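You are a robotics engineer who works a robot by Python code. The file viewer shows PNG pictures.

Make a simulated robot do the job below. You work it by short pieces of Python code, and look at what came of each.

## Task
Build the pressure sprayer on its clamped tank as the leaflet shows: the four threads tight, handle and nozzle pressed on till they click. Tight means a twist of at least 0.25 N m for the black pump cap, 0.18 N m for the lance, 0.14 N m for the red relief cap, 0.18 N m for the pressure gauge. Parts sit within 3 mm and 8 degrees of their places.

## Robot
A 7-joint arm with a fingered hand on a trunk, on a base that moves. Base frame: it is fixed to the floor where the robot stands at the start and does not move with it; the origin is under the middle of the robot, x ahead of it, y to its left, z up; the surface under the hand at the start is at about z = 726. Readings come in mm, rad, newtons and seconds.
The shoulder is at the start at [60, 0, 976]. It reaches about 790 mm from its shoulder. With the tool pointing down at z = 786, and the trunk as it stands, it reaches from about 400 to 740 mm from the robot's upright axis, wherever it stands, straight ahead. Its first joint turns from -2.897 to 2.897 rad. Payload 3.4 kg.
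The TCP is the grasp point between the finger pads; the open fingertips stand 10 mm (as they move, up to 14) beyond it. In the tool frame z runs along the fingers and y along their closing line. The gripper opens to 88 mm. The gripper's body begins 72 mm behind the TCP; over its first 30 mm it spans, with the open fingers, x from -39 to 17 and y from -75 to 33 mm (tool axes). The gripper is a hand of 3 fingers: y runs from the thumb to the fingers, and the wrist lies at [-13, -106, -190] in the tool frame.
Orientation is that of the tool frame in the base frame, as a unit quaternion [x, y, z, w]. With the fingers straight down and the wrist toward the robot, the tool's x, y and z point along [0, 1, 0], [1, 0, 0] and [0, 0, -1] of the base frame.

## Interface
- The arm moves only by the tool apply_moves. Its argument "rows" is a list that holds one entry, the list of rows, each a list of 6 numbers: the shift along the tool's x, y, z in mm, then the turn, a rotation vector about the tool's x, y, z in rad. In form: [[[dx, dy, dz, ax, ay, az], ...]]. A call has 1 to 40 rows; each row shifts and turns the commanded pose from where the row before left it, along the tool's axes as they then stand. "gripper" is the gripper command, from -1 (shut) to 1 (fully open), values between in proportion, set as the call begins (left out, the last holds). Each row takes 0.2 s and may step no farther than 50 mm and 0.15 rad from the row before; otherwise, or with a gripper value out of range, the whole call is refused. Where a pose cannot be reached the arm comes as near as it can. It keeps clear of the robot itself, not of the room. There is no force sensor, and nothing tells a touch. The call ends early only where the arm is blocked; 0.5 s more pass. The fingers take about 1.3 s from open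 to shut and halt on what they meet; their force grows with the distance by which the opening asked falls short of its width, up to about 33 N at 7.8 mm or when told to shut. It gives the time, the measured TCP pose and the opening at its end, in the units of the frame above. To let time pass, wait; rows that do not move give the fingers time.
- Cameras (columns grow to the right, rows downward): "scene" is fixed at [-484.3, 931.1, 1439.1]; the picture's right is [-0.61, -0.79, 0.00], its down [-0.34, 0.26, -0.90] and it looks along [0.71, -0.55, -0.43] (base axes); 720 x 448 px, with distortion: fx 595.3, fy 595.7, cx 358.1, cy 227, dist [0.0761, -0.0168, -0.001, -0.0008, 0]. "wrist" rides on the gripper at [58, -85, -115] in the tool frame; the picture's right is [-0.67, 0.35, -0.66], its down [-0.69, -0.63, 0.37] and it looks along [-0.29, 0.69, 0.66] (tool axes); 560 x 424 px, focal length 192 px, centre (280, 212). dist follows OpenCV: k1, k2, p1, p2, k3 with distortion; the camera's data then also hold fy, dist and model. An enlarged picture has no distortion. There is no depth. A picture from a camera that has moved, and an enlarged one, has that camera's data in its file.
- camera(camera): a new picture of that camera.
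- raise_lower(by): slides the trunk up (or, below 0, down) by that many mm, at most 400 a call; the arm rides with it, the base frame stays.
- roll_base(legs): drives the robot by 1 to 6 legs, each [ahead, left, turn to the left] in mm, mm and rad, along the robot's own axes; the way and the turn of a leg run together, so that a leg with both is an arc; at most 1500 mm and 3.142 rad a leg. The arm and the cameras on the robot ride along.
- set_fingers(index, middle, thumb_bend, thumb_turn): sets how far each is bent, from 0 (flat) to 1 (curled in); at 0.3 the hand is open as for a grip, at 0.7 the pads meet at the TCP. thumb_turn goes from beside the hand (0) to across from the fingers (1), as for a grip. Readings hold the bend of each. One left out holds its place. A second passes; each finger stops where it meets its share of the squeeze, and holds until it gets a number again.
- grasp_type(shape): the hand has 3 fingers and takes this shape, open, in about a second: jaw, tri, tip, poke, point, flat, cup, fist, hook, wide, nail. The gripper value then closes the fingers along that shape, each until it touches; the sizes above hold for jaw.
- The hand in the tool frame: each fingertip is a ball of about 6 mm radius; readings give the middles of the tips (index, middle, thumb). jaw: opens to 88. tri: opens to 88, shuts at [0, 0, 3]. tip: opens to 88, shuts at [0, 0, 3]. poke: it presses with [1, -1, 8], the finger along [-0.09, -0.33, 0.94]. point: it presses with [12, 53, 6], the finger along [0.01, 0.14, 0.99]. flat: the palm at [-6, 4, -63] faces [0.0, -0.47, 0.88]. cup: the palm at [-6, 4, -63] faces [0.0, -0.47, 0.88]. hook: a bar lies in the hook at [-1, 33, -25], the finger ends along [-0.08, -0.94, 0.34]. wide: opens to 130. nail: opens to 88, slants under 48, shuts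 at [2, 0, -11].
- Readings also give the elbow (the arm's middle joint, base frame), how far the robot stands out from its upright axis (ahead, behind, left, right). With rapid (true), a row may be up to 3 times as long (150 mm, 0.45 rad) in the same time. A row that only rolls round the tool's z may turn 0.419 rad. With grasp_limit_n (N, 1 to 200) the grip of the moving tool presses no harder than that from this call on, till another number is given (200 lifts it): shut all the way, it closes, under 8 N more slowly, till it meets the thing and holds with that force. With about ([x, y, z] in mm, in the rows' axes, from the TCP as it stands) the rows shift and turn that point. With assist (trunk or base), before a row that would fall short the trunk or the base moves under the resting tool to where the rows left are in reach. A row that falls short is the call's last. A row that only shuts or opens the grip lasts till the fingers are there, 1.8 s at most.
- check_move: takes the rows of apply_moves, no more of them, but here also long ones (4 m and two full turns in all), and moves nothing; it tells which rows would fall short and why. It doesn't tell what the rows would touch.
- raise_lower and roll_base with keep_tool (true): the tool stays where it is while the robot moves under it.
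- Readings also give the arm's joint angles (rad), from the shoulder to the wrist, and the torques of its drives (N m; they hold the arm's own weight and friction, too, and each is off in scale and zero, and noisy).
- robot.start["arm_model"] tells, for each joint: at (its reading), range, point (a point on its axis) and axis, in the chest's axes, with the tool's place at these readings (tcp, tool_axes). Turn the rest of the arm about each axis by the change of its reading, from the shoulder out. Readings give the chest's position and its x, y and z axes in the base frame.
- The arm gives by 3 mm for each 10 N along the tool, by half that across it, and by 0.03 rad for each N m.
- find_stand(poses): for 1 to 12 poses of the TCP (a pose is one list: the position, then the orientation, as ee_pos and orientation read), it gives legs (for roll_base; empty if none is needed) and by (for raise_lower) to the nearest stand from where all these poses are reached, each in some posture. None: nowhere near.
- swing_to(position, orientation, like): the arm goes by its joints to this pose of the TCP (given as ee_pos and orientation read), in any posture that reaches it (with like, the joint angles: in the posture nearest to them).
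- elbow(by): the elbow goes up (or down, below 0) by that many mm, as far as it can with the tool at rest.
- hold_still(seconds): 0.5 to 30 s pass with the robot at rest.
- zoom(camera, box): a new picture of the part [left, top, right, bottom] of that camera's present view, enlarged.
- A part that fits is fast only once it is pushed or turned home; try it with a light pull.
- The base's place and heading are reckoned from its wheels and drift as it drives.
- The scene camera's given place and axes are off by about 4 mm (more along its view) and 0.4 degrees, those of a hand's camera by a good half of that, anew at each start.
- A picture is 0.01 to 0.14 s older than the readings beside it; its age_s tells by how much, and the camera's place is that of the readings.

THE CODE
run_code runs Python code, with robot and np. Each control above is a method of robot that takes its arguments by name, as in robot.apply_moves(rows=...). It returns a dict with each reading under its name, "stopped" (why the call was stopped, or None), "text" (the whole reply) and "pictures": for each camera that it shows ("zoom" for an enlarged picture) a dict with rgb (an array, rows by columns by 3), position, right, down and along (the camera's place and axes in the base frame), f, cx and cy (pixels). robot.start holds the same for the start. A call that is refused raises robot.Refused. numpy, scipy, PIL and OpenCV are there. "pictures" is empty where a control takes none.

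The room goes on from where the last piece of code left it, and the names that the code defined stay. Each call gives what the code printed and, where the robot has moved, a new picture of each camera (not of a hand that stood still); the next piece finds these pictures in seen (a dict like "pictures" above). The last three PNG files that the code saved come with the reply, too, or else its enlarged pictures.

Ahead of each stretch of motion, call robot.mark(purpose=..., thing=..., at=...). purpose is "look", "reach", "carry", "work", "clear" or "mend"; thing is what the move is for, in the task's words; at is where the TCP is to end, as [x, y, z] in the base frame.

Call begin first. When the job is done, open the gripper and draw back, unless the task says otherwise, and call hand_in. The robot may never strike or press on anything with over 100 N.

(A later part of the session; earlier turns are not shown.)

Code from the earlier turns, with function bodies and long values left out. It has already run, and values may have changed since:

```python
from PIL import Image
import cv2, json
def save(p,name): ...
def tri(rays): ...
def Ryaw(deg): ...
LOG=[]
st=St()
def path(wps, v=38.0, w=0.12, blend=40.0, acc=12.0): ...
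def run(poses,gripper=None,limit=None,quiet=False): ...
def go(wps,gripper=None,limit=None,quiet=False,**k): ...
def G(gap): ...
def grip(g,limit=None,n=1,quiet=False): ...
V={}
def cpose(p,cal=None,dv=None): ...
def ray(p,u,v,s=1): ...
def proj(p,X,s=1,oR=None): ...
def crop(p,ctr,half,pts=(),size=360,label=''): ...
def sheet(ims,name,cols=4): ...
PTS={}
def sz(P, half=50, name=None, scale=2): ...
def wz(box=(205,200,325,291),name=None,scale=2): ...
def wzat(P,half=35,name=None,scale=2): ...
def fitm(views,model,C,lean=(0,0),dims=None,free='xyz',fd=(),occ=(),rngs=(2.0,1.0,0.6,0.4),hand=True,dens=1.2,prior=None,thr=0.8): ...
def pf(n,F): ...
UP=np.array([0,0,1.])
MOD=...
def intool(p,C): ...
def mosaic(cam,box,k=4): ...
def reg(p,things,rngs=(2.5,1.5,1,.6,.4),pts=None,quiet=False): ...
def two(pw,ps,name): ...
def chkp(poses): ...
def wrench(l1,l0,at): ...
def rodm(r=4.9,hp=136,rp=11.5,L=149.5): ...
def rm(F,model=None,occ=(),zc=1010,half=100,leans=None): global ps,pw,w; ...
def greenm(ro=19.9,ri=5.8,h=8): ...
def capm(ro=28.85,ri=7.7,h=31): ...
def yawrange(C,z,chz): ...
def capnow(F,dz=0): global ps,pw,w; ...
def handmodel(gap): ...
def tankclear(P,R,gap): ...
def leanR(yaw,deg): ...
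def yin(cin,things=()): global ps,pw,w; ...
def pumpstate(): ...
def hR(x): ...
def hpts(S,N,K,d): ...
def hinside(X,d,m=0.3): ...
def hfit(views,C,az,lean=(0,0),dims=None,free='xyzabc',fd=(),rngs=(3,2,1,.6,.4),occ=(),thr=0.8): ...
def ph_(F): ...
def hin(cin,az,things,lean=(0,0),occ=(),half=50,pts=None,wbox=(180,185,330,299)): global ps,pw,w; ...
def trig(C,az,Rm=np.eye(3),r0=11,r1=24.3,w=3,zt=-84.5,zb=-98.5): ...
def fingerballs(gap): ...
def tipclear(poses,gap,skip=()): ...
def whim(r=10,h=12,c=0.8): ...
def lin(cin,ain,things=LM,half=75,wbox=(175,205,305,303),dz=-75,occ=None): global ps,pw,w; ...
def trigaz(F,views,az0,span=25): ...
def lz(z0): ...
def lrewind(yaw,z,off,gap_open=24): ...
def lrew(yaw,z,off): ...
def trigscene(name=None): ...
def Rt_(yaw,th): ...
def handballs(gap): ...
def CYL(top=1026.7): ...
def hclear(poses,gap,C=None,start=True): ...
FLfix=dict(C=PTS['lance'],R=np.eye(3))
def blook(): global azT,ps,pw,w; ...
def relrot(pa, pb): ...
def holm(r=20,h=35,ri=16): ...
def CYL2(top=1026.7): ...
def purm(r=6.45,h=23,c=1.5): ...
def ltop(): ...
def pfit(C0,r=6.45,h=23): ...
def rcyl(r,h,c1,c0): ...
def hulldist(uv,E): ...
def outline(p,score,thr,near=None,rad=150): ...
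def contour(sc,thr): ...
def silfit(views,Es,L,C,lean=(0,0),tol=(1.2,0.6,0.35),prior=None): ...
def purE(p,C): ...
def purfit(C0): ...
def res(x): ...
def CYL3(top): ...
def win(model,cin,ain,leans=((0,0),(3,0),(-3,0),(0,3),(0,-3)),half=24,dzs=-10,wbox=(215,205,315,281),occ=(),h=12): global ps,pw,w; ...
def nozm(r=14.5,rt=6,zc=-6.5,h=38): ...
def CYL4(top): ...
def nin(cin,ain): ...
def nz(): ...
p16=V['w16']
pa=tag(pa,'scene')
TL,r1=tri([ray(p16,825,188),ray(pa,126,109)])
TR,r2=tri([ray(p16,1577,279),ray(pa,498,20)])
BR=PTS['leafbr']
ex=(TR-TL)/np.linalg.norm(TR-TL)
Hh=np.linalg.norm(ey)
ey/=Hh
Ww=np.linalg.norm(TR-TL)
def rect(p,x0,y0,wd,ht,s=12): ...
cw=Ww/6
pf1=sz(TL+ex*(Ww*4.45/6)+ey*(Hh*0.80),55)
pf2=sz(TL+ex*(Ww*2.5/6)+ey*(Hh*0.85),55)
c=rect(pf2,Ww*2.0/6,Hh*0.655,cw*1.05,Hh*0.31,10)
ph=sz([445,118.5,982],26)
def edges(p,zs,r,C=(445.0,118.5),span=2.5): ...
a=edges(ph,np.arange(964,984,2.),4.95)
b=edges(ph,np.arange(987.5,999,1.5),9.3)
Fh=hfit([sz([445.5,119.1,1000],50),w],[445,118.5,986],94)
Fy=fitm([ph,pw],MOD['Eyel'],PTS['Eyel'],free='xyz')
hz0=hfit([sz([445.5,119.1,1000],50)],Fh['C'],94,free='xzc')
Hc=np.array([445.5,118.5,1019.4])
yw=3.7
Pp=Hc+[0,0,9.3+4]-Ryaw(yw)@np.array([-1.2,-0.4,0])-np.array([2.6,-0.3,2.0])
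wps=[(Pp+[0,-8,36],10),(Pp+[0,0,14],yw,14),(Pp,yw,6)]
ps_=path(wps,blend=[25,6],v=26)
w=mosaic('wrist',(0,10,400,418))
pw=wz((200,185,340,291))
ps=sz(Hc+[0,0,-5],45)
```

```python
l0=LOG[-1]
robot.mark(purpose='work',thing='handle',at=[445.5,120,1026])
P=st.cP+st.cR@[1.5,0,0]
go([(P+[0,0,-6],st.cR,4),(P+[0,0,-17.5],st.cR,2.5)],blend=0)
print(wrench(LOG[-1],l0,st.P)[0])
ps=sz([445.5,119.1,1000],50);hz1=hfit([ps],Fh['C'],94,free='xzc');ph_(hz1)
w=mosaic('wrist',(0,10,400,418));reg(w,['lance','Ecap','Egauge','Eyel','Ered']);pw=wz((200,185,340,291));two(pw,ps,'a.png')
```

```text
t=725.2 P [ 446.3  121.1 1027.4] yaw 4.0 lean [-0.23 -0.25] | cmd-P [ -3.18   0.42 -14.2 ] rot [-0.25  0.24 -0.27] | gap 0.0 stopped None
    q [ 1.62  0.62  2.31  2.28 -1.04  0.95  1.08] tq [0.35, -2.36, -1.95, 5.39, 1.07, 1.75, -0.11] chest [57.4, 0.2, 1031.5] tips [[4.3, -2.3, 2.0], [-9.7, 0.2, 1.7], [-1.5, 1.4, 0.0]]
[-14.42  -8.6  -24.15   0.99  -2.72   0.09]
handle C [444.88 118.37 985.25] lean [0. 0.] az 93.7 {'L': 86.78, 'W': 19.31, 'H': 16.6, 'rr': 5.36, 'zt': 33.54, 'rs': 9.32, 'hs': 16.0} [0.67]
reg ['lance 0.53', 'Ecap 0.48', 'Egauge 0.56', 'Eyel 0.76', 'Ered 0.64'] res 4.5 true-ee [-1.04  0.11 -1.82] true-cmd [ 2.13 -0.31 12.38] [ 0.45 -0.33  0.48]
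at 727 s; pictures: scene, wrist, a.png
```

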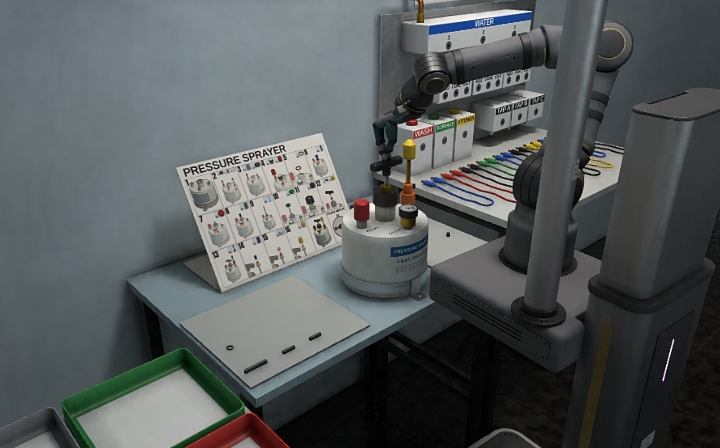

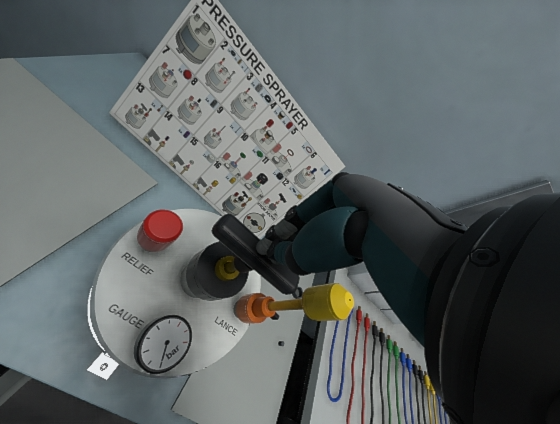

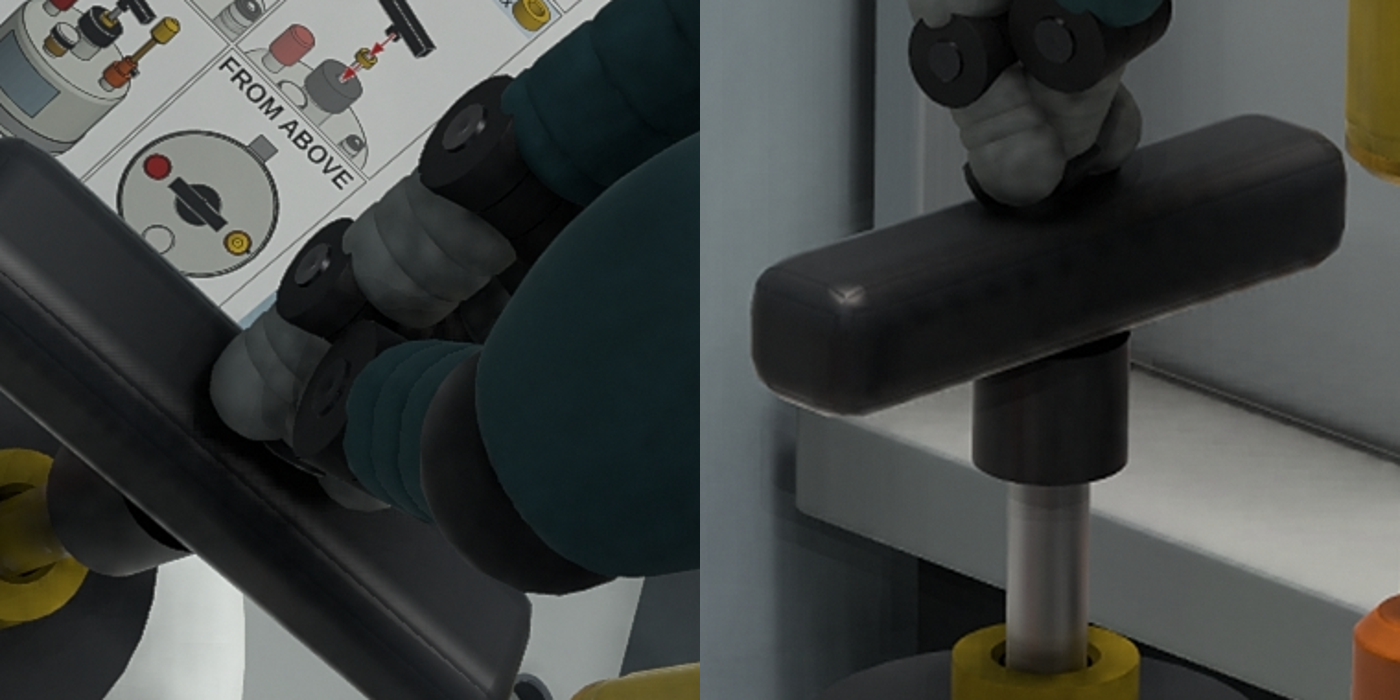

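```python
robot.mark(purpose='clear',thing='handle',at=[400,110,1110])
go([(st.cP+[0,0,26],st.cR,7)])
ps=sz([445.5,119.1,1000],50);hz2=hfit([ps],Fh['C'],94,free='xzc');ph_(hz2)
w=mosaic('wrist',(0,10,400,418));reg(w,['lance','Ecap','Egauge','Eyel','Ered']);pw=wz((180,185,320,291));pw['dv']=w['dv']
Fh2=hfit([ps,w],Fh['C'],94);ph_(Fh2);two(pw,ps,'a.png')
```

```text
t=728.1 P [ 445.5  120.1 1043.5] yaw 4.1 lean [0.32 0.01] | cmd-P [-2.38  1.42 -4.3 ] rot [ 0.01 -0.32 -0.35] | gap 0.0 stopped None
    q [ 1.61  0.64  2.33  2.23 -1.01  1.02  1.04] tq [0.02, -0.22, 2.71, -5.4, -0.21, -0.26, -0.02] chest [58.8, 0.3, 1029.9] tips [[5.6, -0.6, 2.4], [-9.4, 0.6, 2.3], [-1.5, 1.4, 0.0]]
handle C [445.   118.37 985.94] lean [0. 0.] az 93.7 {'L': 86.78, 'W': 19.31, 'H': 16.6, 'rr': 5.36, 'zt': 33.54, 'rs': 9.32, 'hs': 16.0} [0.85]
reg ['lance 0.53', 'Ecap 0.53', 'Egauge 0.90', 'Eyel 0.80', 'Ered 0.54'] res 3.9 true-ee [ 0.14  0.11 -1.54] true-cmd [ 2.51 -1.31  2.76] [0.12 0.09 0.4 ]
handle C [445.25 118.07 985.88] lean [-0.15  0.34] az 93.5 {'L': 86.78, 'W': 19.31, 'H': 16.6, 'rr': 5.36, 'zt': 33.54, 'rs': 9.32, 'hs': 16.0} [0.89, 0.76]
at 728 s; pictures: scene, wrist, a.png
```

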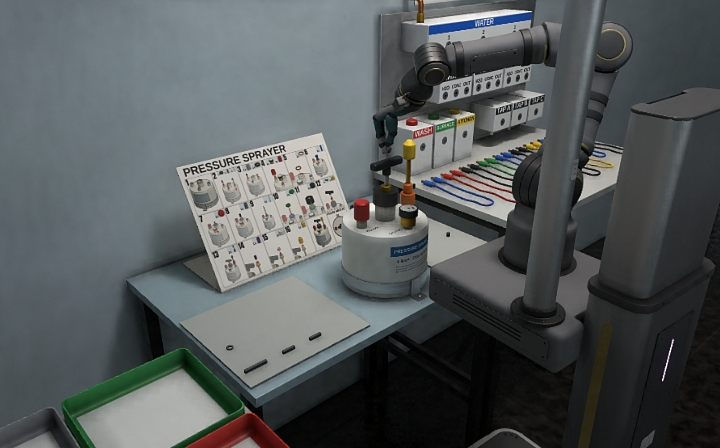

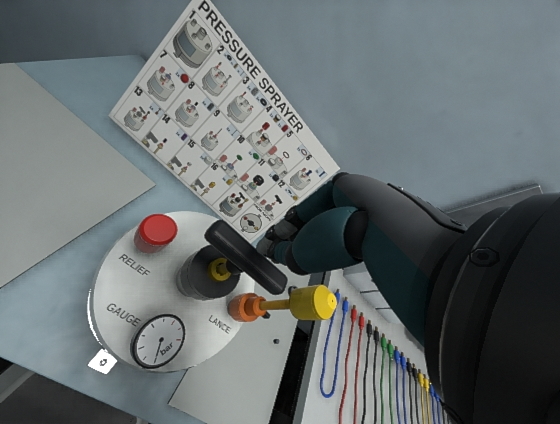

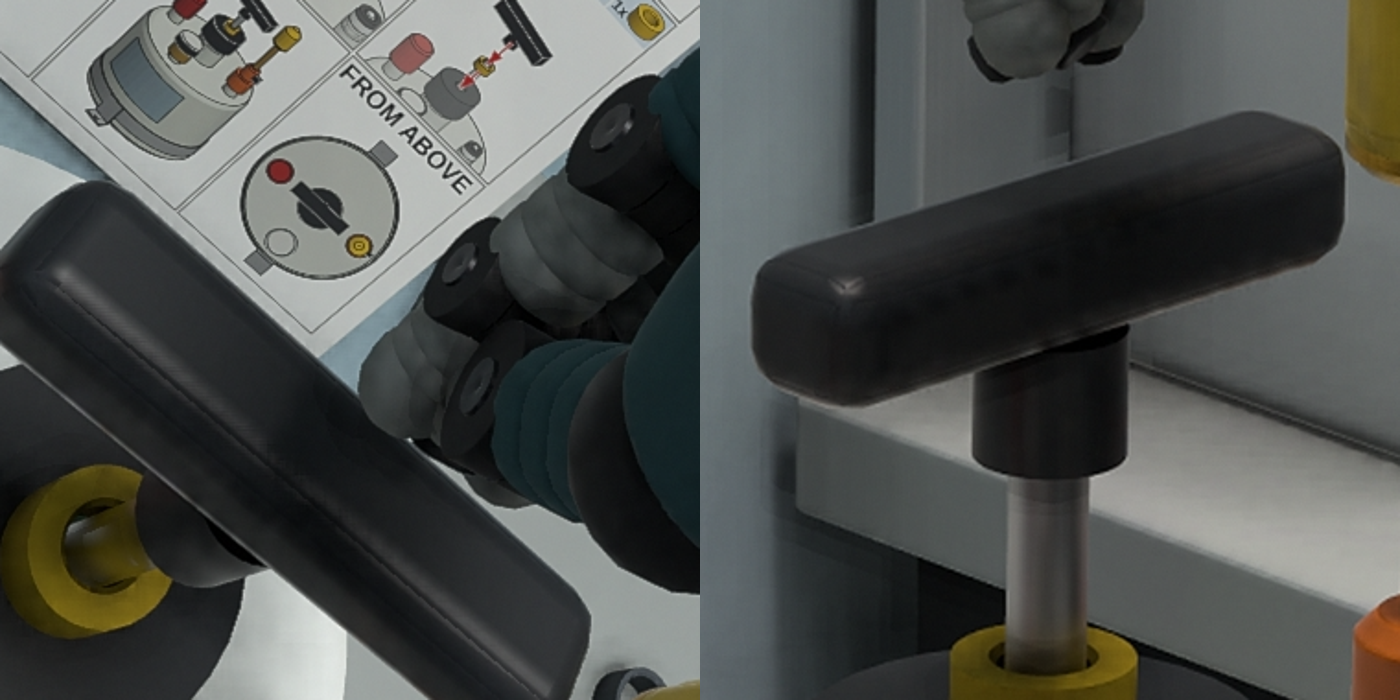

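```python
wps=[(st.cP+[0,0,45],st.cR),(np.array([425,110,1135]),4)]
ps_=path(wps,blend=20,v=26);chkp(ps_);hclear(ps_,88,CYL4(1048.7))
robot.mark(purpose='clear',thing='handle',at=[427,110,1138])
run(ps_,gripper=1)
w=mosaic('wrist',(0,10,400,418));reg(w,['lance','Ecap','Egauge','Eyel','Ered'])
for n in ['Ered','Egauge','Ecap','Eyel']:
    p=sz(PTS[n]-[0,0,12],40);Fx=fitm([p,w],MOD[n],PTS[n],free='xyzab');print(n,Fx['C'],Fx['C']-PTS[n],Fx['lean'],Fx['inl'])
nz();print('trigger edge',trigscene(),trigaz(FLfix,[w],-92,20))
ph_(hfit([sz([445.5,119.1,1000],50),w],Fh['C'],94))
save(sz([445,119,930],135),'a.png');save(w,'b.png')
```

```text
every row is in reach

{'ltop': (64.0, 1), 'flange': (65.8, 0), 'stem': (75.3, 0), 'lneck': (109.2, 0), 'lbase': (124.1, 0), 'trig': (127.3, 0), 'pump': (84.1, 0), 'gauge': (104.3, 0), 'tank': (151.1, 0), 'bar': (36.4, 0), 'holder': (378.2, 0), 'nozzle': (314.0, 0)}
 t=729.7 P [ 427.8  107.  1137.5] yaw 4.1 lean [ 0.25 -0.07] | cmd-P [-2.8  3.  -2.5] rot [-0.07 -0.25 -0.05] | gap 86.6 stopped None
    q [ 1.59  0.71  2.48  1.99 -0.91  1.32  0.9 ] tq [0.07, -0.99, 2.76, -5.18, -0.18, -0.36, -0.02] chest [58.8, 0.3, 1029.9] tips [[5.7, 49.6, 1.2], [-8.8, 50.2, 2.9], [1.1, -50.2, 1.3]]
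reg ['lance 0.47', 'Ecap 0.37', 'Egauge 0.87', 'Eyel 0.68', 'Ered 0.48'] res 2.3 true-ee [ 0.24  1.33 -0.06] true-cmd [ 3.04 -1.67  2.44] [0.1  0.07 0.17]
Ered [441.31 190.99 941.4 ] [ 0.01 -0.04  0.15] [ 0.11 -0.34] [0.62, 0.49]
Egauge [374.01 114.84 927.93] [-0.09  0.14  0.05] [-0.17  0.41] [0.71, 0.89]
Ecap [445.74 119.44 949.95] [-0.06  0.34  0.28] [-0.16 -0.05] [0.67, 0.39]
Eyel [444.96 118.72 959.8 ] [-0.18 -0.52 -0.04] [-0.22  0.12] [0.85, 0.67]
nozzle C [ 450.11   47.6  1048.73] lean [0. 0.] {} inl [0.65]
trigger az -90.2 score 0.27
trigger edge 17.500000000000135 -90.25
handle C [445.29 118.01 985.78] lean [0.34 0.3 ] az 93.7 {'L': 86.78, 'W': 19.31, 'H': 16.6, 'rr': 5.36, 'zt': 33.54, 'rs': 9.32, 'hs': 16.0} [0.82, 0.84]
at 730 s; pictures: scene, wrist, a.png, b.png
```

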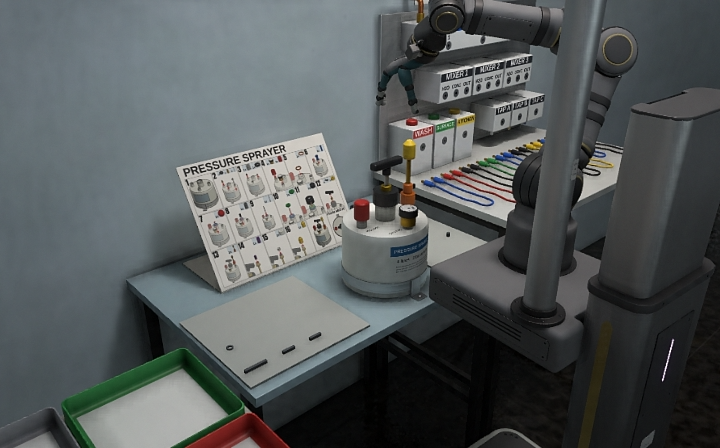

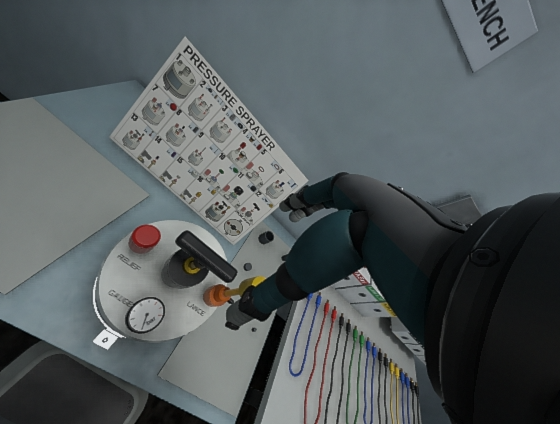

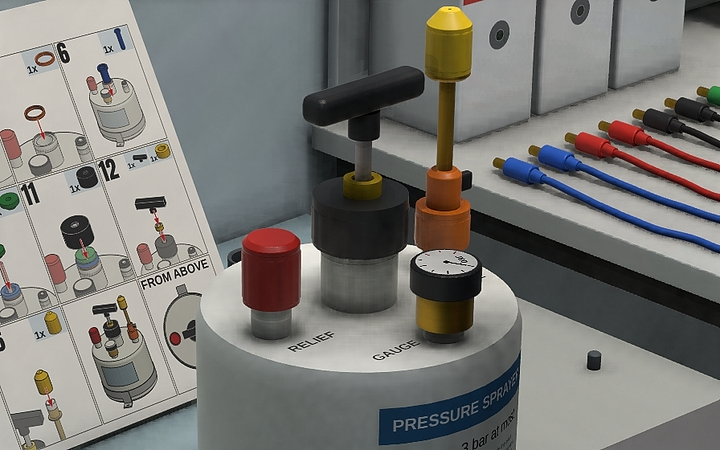

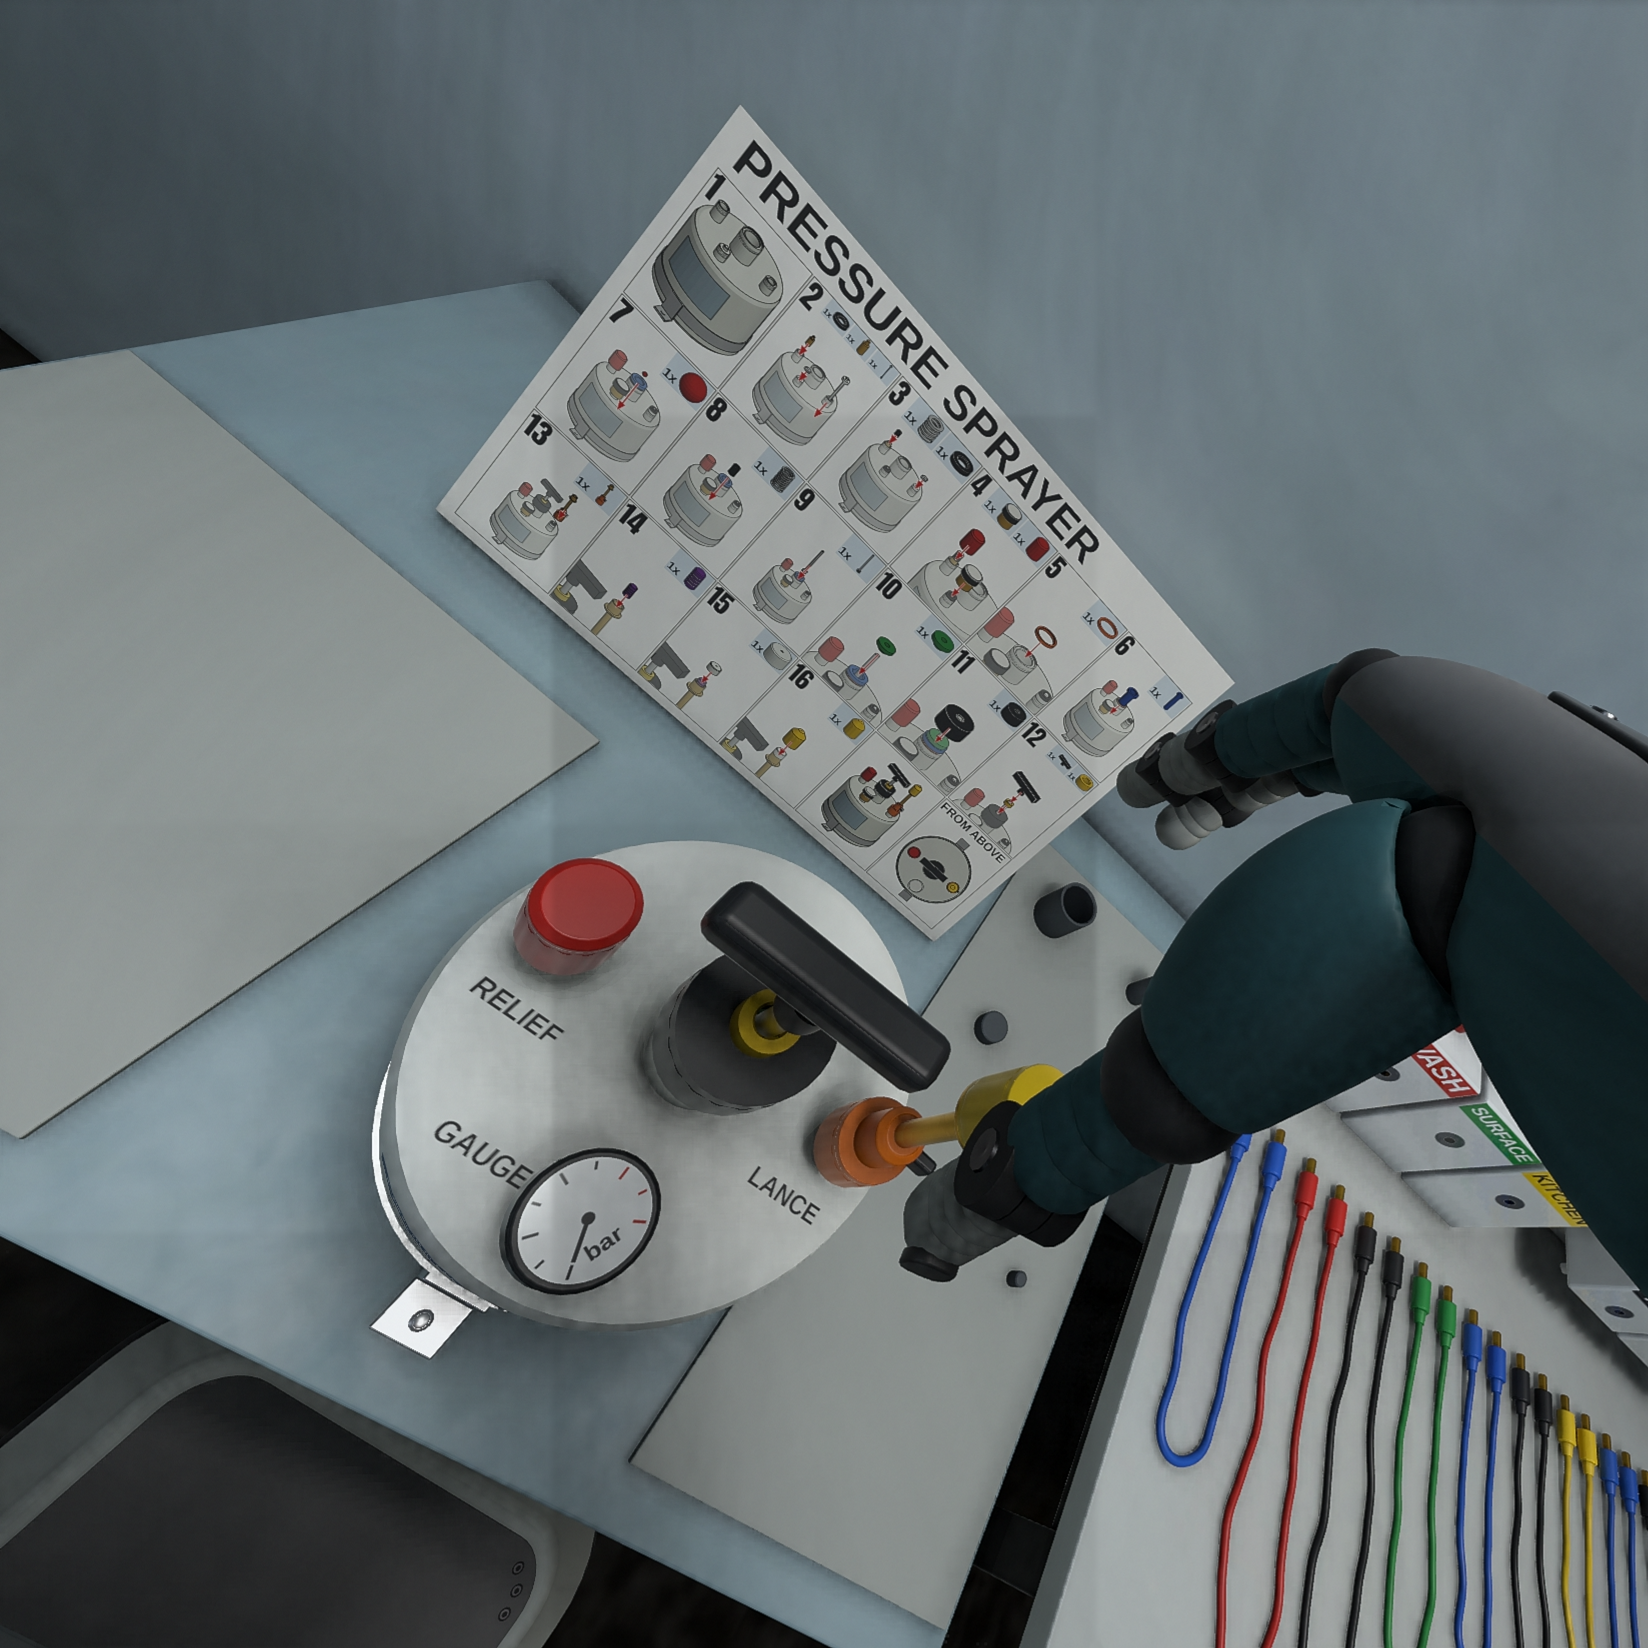

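Request:
hand_in()

```text
Handed in.
```

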